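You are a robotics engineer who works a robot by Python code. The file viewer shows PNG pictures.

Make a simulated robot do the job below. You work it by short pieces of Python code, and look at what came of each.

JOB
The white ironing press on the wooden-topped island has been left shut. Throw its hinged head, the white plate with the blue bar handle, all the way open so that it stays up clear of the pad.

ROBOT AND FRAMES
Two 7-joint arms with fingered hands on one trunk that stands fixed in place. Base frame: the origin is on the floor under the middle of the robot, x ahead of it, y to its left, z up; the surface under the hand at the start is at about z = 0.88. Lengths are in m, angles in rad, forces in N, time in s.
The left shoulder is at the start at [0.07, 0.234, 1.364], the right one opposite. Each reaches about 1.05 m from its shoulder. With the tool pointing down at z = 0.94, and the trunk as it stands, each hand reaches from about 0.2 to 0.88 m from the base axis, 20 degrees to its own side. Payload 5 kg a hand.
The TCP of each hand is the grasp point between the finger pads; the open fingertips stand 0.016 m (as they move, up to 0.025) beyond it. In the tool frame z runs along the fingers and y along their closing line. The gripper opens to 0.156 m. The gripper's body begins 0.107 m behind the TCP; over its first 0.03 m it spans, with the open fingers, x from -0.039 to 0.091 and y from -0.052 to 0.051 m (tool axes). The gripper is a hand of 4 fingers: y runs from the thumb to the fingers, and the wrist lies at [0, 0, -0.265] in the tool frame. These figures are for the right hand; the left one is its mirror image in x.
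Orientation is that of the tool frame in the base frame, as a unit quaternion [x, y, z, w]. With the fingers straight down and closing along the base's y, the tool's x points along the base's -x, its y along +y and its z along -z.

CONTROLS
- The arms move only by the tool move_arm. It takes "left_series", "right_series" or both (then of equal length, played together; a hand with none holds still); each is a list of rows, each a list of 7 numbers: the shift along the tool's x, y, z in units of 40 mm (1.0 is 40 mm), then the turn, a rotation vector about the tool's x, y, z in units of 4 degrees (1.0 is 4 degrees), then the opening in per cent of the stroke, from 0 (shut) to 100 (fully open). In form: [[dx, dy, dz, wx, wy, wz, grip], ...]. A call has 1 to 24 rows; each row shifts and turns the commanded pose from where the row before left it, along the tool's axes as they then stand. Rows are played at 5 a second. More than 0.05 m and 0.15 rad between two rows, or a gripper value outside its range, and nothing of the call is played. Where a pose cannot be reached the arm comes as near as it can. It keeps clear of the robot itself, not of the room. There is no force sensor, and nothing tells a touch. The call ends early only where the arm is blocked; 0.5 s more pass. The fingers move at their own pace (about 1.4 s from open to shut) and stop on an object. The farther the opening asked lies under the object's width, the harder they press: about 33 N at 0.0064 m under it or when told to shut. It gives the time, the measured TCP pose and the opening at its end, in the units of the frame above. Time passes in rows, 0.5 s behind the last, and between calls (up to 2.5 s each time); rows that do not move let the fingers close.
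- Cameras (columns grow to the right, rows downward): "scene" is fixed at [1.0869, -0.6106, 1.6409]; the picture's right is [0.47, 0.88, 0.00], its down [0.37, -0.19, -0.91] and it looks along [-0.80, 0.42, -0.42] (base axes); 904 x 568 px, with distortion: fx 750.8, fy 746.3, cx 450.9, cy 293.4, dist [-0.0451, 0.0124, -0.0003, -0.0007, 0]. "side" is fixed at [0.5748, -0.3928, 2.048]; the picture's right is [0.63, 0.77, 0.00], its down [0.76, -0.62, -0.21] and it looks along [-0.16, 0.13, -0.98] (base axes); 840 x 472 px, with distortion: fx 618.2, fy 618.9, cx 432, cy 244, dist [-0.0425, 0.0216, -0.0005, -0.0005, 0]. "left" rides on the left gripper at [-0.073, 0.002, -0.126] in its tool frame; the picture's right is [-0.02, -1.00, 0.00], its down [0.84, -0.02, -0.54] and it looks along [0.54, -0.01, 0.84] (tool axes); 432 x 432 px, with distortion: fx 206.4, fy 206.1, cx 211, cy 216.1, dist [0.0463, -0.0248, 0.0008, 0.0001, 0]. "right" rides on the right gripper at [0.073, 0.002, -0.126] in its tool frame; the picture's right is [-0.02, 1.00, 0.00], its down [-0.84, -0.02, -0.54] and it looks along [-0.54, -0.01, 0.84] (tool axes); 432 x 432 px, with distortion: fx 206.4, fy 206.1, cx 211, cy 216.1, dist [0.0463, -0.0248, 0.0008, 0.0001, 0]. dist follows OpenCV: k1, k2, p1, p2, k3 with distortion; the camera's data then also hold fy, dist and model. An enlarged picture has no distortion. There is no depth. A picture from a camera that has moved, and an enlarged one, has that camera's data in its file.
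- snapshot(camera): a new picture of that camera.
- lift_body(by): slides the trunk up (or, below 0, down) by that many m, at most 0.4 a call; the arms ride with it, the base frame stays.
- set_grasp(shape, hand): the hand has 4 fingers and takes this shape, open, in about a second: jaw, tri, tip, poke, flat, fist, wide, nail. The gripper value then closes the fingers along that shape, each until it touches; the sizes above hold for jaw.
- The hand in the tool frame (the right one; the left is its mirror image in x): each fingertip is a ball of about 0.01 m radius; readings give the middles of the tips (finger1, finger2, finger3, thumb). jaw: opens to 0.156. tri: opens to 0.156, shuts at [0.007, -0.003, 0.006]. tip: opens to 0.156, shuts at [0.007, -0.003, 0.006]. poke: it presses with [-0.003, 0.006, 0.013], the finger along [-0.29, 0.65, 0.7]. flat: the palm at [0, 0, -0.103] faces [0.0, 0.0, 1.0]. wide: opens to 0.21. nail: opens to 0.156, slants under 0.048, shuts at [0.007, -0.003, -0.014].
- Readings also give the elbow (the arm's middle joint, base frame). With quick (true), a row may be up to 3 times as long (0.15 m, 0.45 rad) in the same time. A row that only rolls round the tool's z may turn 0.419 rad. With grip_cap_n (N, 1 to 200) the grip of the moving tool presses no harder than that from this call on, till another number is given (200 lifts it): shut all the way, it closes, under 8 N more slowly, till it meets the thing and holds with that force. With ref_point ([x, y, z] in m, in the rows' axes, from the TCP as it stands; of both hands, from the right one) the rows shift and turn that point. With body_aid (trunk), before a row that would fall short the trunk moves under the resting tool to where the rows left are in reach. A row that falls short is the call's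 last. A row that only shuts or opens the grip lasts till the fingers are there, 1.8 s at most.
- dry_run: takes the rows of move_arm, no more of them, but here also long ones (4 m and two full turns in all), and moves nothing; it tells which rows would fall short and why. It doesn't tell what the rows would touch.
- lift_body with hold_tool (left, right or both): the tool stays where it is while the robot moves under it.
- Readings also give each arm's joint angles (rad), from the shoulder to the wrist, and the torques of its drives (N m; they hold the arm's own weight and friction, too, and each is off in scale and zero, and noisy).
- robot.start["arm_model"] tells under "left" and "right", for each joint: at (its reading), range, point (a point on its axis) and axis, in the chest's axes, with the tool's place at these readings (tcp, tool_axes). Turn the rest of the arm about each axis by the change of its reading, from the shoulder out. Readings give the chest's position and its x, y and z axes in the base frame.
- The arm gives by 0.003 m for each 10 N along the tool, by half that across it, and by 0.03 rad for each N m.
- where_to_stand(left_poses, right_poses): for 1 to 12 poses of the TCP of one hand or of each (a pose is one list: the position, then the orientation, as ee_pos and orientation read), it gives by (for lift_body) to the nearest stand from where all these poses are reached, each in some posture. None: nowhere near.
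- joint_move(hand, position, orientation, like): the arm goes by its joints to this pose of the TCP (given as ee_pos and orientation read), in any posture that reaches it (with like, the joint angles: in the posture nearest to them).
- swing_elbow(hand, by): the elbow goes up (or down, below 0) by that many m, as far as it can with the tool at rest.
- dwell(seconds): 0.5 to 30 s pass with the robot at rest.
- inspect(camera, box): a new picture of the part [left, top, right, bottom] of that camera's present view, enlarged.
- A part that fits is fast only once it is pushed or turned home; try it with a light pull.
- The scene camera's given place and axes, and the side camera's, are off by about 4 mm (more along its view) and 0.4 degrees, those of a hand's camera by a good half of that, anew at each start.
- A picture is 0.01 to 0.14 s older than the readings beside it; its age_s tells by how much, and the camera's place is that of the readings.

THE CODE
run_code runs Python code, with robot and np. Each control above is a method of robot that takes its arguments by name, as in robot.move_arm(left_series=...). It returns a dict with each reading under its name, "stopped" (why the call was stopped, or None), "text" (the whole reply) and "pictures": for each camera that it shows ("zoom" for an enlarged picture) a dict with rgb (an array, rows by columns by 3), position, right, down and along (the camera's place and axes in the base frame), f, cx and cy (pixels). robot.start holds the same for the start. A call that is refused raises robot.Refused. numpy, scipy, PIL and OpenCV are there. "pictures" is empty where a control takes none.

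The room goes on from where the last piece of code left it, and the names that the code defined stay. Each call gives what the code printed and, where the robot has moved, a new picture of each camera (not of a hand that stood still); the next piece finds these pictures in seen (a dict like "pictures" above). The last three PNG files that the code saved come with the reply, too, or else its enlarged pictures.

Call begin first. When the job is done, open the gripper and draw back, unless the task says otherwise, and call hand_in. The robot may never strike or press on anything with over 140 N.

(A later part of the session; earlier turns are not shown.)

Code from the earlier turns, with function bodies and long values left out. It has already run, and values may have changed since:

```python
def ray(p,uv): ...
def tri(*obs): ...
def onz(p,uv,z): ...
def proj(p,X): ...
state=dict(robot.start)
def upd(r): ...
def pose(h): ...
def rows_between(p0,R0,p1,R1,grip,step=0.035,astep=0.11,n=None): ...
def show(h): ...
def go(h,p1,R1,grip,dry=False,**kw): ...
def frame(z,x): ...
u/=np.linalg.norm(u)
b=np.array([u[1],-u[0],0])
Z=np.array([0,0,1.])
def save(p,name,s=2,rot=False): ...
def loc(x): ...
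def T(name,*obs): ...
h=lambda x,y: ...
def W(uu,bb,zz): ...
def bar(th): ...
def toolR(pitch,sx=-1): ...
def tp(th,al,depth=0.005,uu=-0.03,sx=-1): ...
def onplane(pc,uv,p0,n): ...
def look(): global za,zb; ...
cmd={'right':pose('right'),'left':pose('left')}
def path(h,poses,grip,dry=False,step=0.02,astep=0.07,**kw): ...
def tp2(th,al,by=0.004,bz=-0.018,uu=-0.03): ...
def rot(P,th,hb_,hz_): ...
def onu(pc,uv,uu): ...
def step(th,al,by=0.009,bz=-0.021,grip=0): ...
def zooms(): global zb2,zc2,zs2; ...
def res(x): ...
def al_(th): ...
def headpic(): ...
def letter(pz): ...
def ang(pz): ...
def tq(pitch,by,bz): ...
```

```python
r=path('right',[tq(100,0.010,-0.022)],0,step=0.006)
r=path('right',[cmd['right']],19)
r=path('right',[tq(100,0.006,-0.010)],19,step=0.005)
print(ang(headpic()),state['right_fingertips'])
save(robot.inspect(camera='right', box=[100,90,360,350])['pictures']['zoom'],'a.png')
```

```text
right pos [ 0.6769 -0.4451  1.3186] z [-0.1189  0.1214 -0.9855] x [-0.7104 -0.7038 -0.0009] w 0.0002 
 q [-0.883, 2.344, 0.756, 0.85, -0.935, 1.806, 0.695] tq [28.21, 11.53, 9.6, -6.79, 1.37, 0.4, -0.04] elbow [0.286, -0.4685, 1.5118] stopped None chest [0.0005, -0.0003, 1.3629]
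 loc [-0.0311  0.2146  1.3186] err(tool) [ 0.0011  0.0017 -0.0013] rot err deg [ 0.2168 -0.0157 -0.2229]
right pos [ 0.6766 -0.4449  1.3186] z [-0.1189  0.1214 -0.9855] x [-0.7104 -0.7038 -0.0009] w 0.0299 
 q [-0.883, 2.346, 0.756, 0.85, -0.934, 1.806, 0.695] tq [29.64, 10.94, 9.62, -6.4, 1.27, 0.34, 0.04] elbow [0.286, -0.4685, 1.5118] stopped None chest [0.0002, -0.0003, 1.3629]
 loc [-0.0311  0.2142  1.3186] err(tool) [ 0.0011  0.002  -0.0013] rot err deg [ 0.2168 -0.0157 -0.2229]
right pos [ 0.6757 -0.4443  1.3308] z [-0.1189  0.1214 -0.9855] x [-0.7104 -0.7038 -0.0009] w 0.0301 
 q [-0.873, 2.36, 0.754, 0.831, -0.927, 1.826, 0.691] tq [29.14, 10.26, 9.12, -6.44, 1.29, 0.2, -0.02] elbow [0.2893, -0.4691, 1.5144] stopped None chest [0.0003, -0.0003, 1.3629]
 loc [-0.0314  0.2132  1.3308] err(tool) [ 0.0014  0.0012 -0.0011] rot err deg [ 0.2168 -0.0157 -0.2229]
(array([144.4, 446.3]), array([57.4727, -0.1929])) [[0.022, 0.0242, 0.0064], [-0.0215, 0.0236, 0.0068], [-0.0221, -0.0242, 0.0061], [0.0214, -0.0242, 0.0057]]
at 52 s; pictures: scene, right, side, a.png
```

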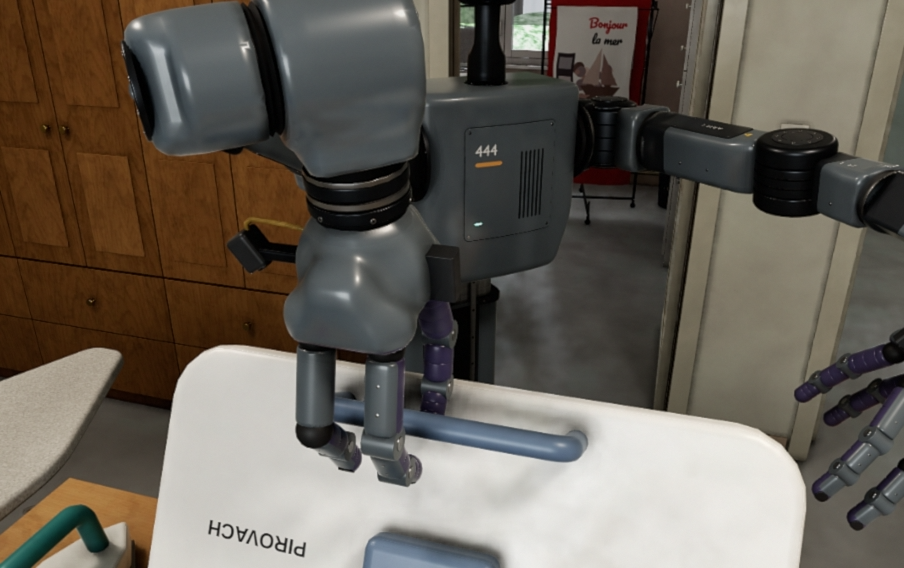

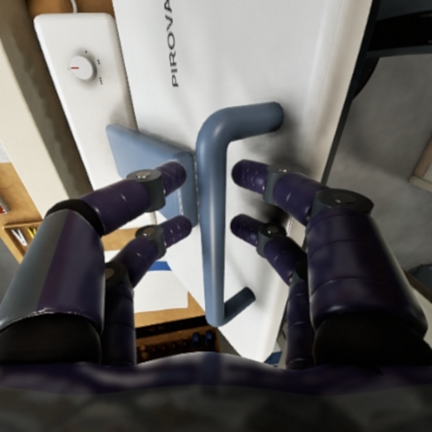

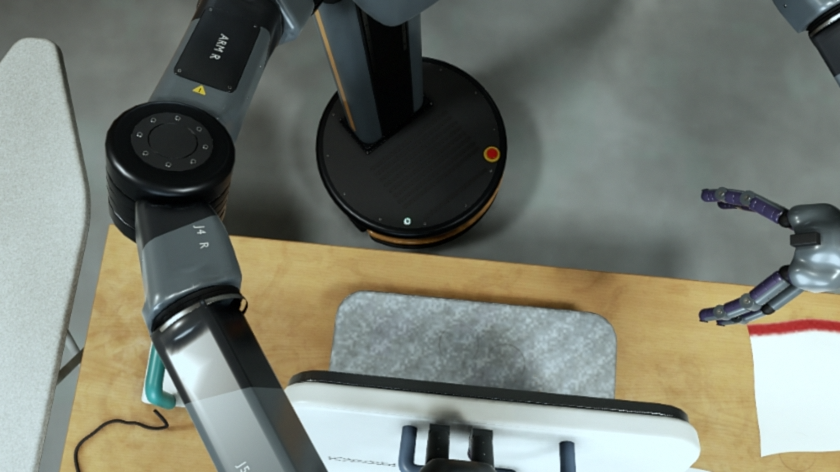

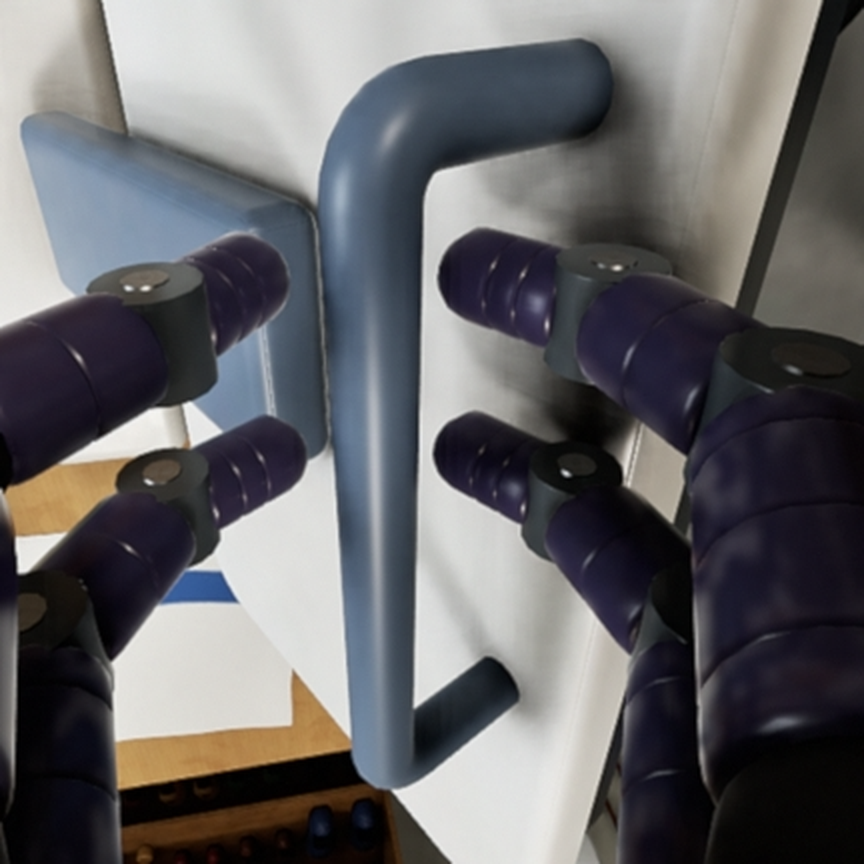

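```python
r=path('right',[tq(100,0.006,0.045)],19,step=0.008)
print(ang(headpic()))
way=[(W(-0.03,0.19,1.44),toolR(80)),(W(-0.15,-0.02,1.46),toolR(75))]
r=path('right',way,19,dry=True)
```

```text
right pos [ 0.683  -0.4498  1.385 ] z [-0.1189  0.1214 -0.9855] x [-0.7104 -0.7038 -0.0009] w 0.0301 
 q [-0.88, 2.461, 0.738, 0.632, -0.89, 1.936, 0.613] tq [29.41, 10.73, 7.59, -6.63, 1.3, 0.27, 0.06] elbow [0.3086, -0.4396, 1.5263] stopped None chest [0.0003, -0.0003, 1.3629]
 loc [-0.03    0.2222  1.385 ] err(tool) [ 0.      0.0017 -0.0011] rot err deg [ 0.2168 -0.0157 -0.2229]
(array([144.3, 446.3]), array([57.4703, -0.193 ]))
18 every row is in reach
right fingertips at the last pose, as now bent (base frame): [[0.394, -0.361, 1.448], [0.426, -0.33, 1.447], [0.458, -0.363, 1.461], [0.428, -0.394, 1.461]]
at 54 s; pictures: scene, right, side, 129_zoom.png
```

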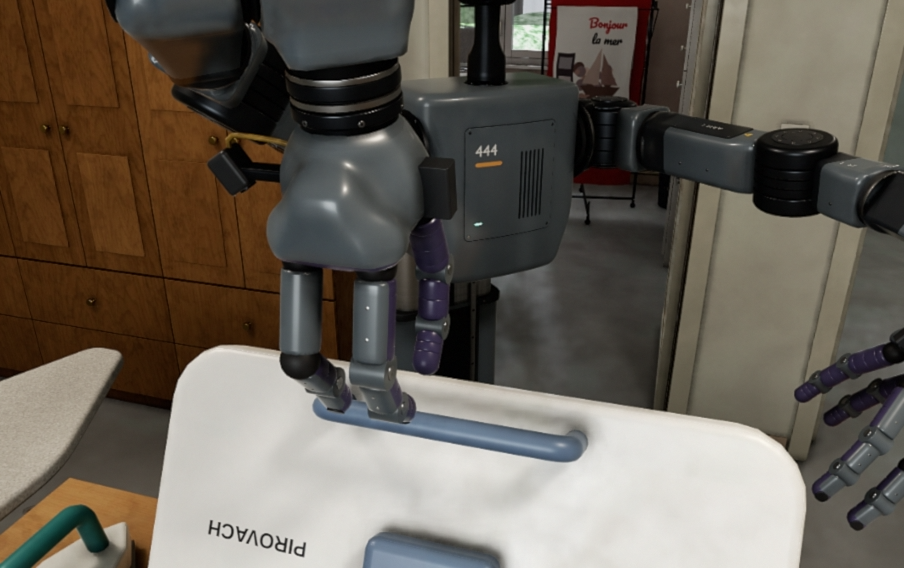

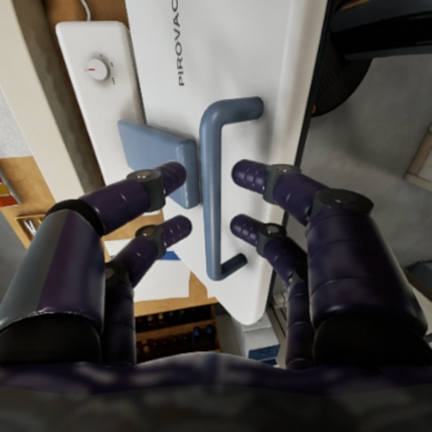

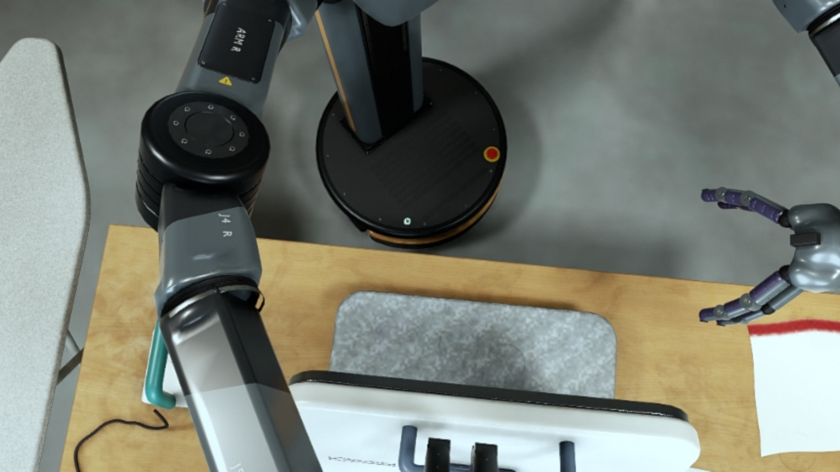

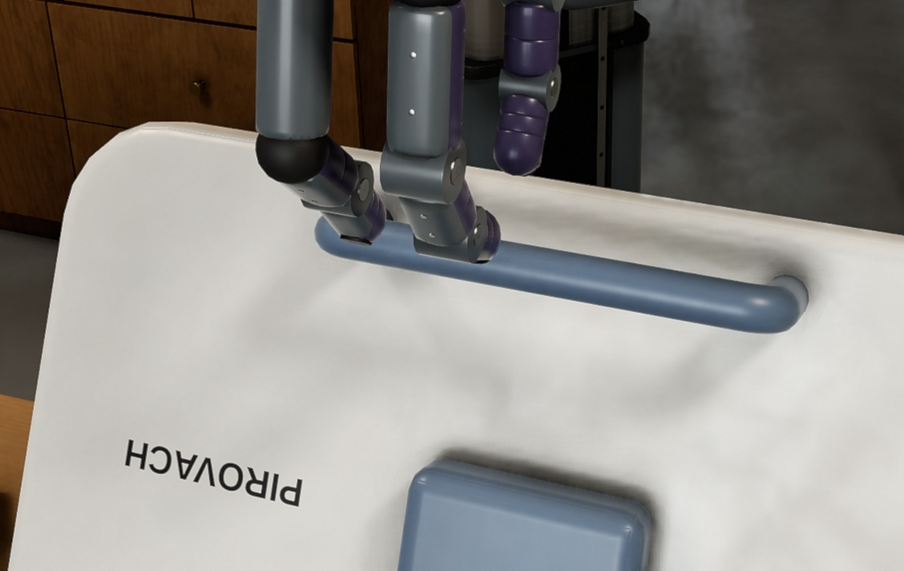

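```python
r=path('right',way,19)
r=path('right',[cmd['right']],100)
r=go('left',W(0.36,-0.25,1.30),frame(-Z*np.cos(np.radians(50))+(-0.7*u+0.7*b)*np.sin(np.radians(50)),-0.7*u+0.7*b),100,dry=True)
print(ang(headpic()))
robot.dwell(seconds=15)
print(ang(headpic()))
```

```text
right pos [ 0.4254 -0.3617  1.4593] z [ 0.1848 -0.1874 -0.9648] x [-0.7078 -0.7064  0.0016] w 0.0302 
 q [0.297, 2.135, 0.323, 1.881, -1.068, 1.838, 1.171] tq [9.25, 14.01, 9.89, -8.86, 0.79, 0.09, -0.1] elbow [0.0424, -0.5261, 1.5602] stopped None chest [0.0009, -0.0005, 1.3634]
 loc [-0.1519 -0.0212  1.4593] err(tool) [0.0019 0.0013 0.0004] rot err deg [ 0.2574 -0.0216 -0.4384]
right pos [ 0.4248 -0.3605  1.46  ] z [ 0.1848 -0.1874 -0.9648] x [-0.7078 -0.7064  0.0016] w 0.1546 
 q [0.295, 2.135, 0.325, 1.88, -1.066, 1.838, 1.169] tq [9.91, 13.53, 9.5, -8.48, 0.7, -0.08, 0.02] elbow [0.0438, -0.528, 1.5611] stopped None chest [0.0001, -0.0002, 1.3634]
 loc [-0.1515 -0.0225  1.46  ] err(tool) [ 0.0015  0.0024 -0.0006] rot err deg [ 0.2574 -0.0216 -0.4384]
every row is in reach
left fingertips at the last pose, as now bent (base frame): [[0.541, 0.169, 1.281], [0.54, 0.141, 1.314], [0.716, 0.139, 1.314], [0.717, 0.167, 1.281]]
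(array([144.5, 446.3]), array([57.4721, -0.1929]))
(array([144.5, 446.3]), array([57.4741, -0.1929]))
at 75 s; pictures: scene, right, side, 135_zoom.png, 137_zoom.png
```

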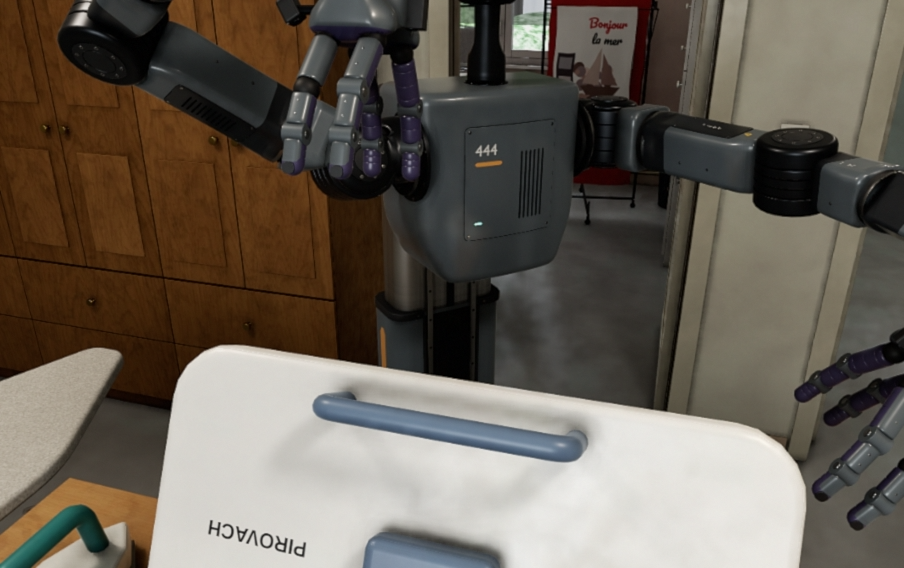

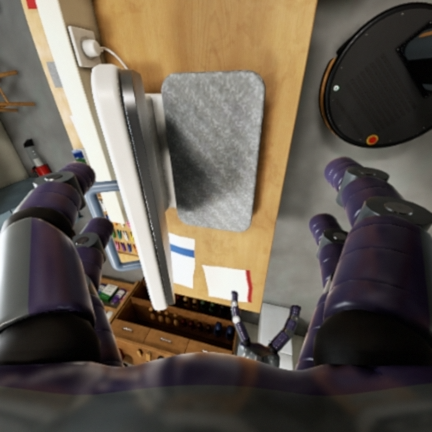

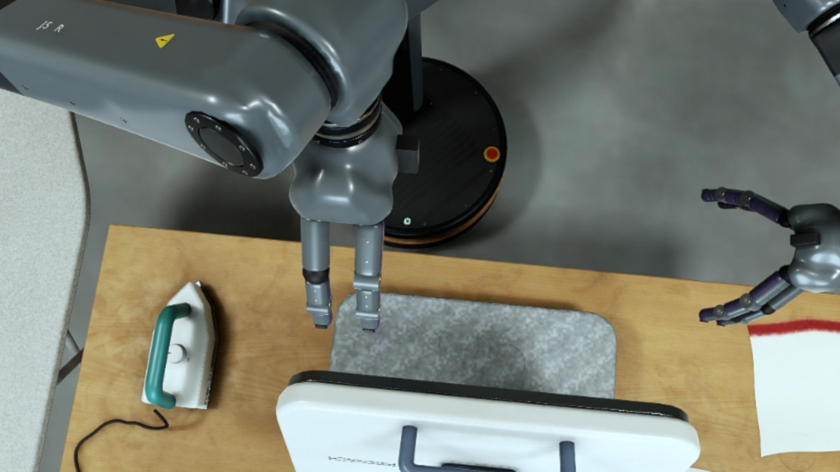

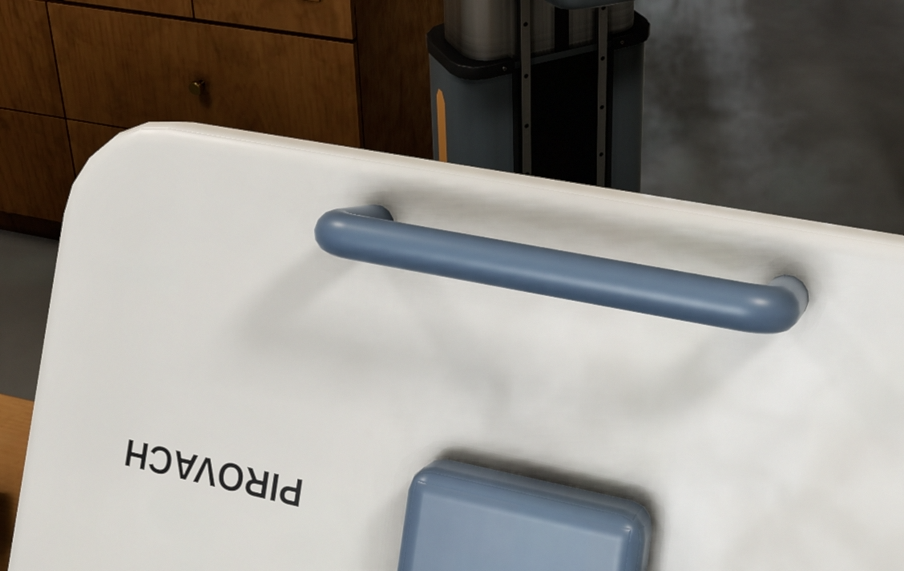

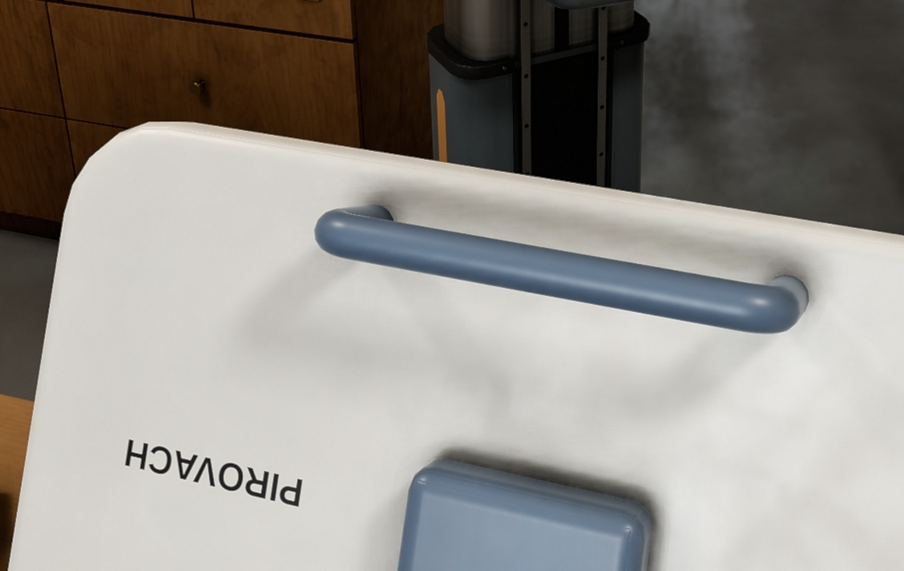

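```python
r=go('left',W(0.36,-0.25,1.30),frame(-Z*np.cos(np.radians(50))+(-0.7*u+0.7*b)*np.sin(np.radians(50)),-0.7*u+0.7*b),100)
print(ang(headpic()))
save(robot.inspect(camera='left', box=[110,90,310,290])['pictures']['zoom'],'a.png',2,rot=True)
```

```text
left pos [0.6287 0.1583 1.3013] z [-0.0067 -0.7641 -0.645 ] x [-0.0078 -0.645   0.7642] w 0.156 
 q [1.632, 1.117, -1.522, 1.515, -0.738, 1.347, 0.337] tq [21.91, 2.52, 12.41, 0.29, 2.03, -0.87, -0.29] elbow [0.253, 0.5338, 1.3779] stopped None chest [0.0007, 0.0007, 1.3652]
(array([144.5, 446.3]), array([57.4745, -0.1929]))
at 78 s; pictures: scene, left, side, a.png
```

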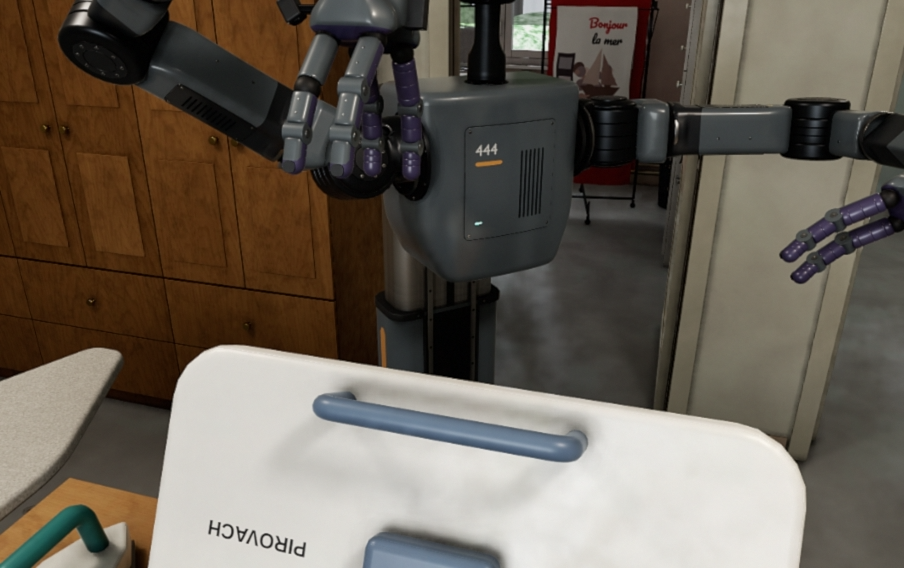

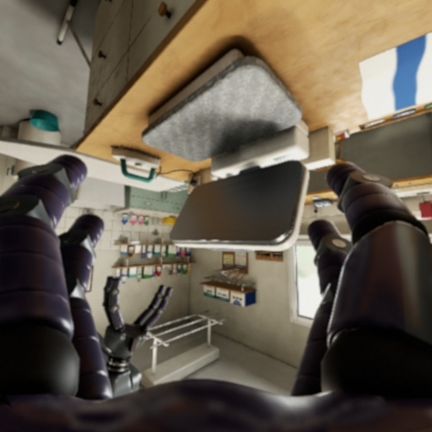

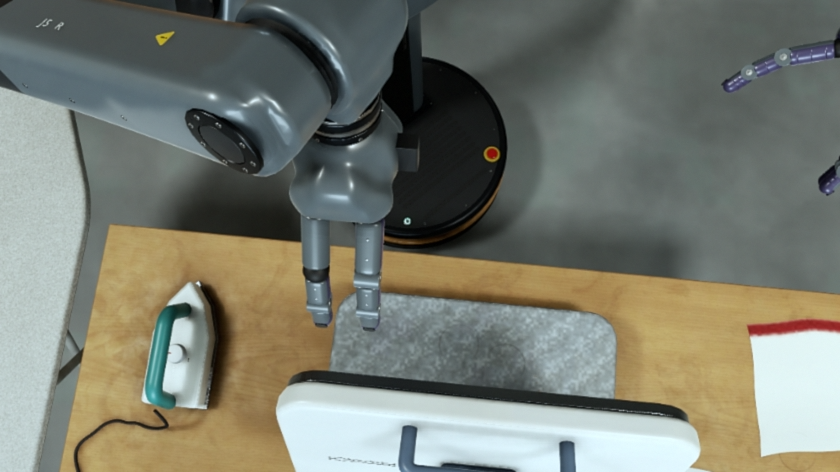

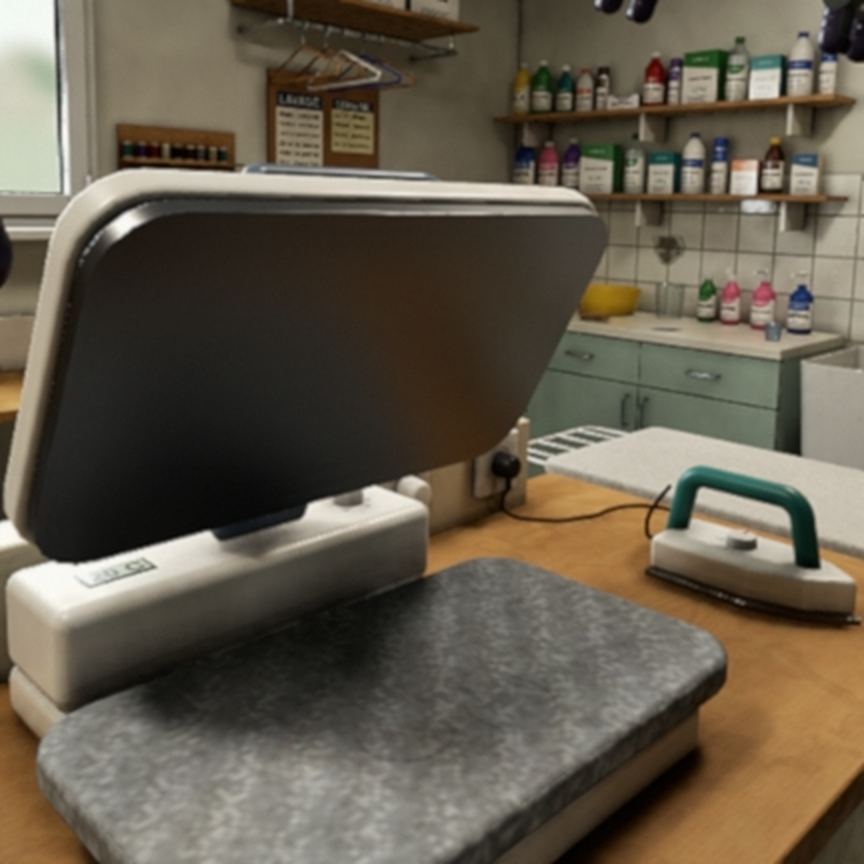

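Request:
hand_in()

```text
Handed in.
```

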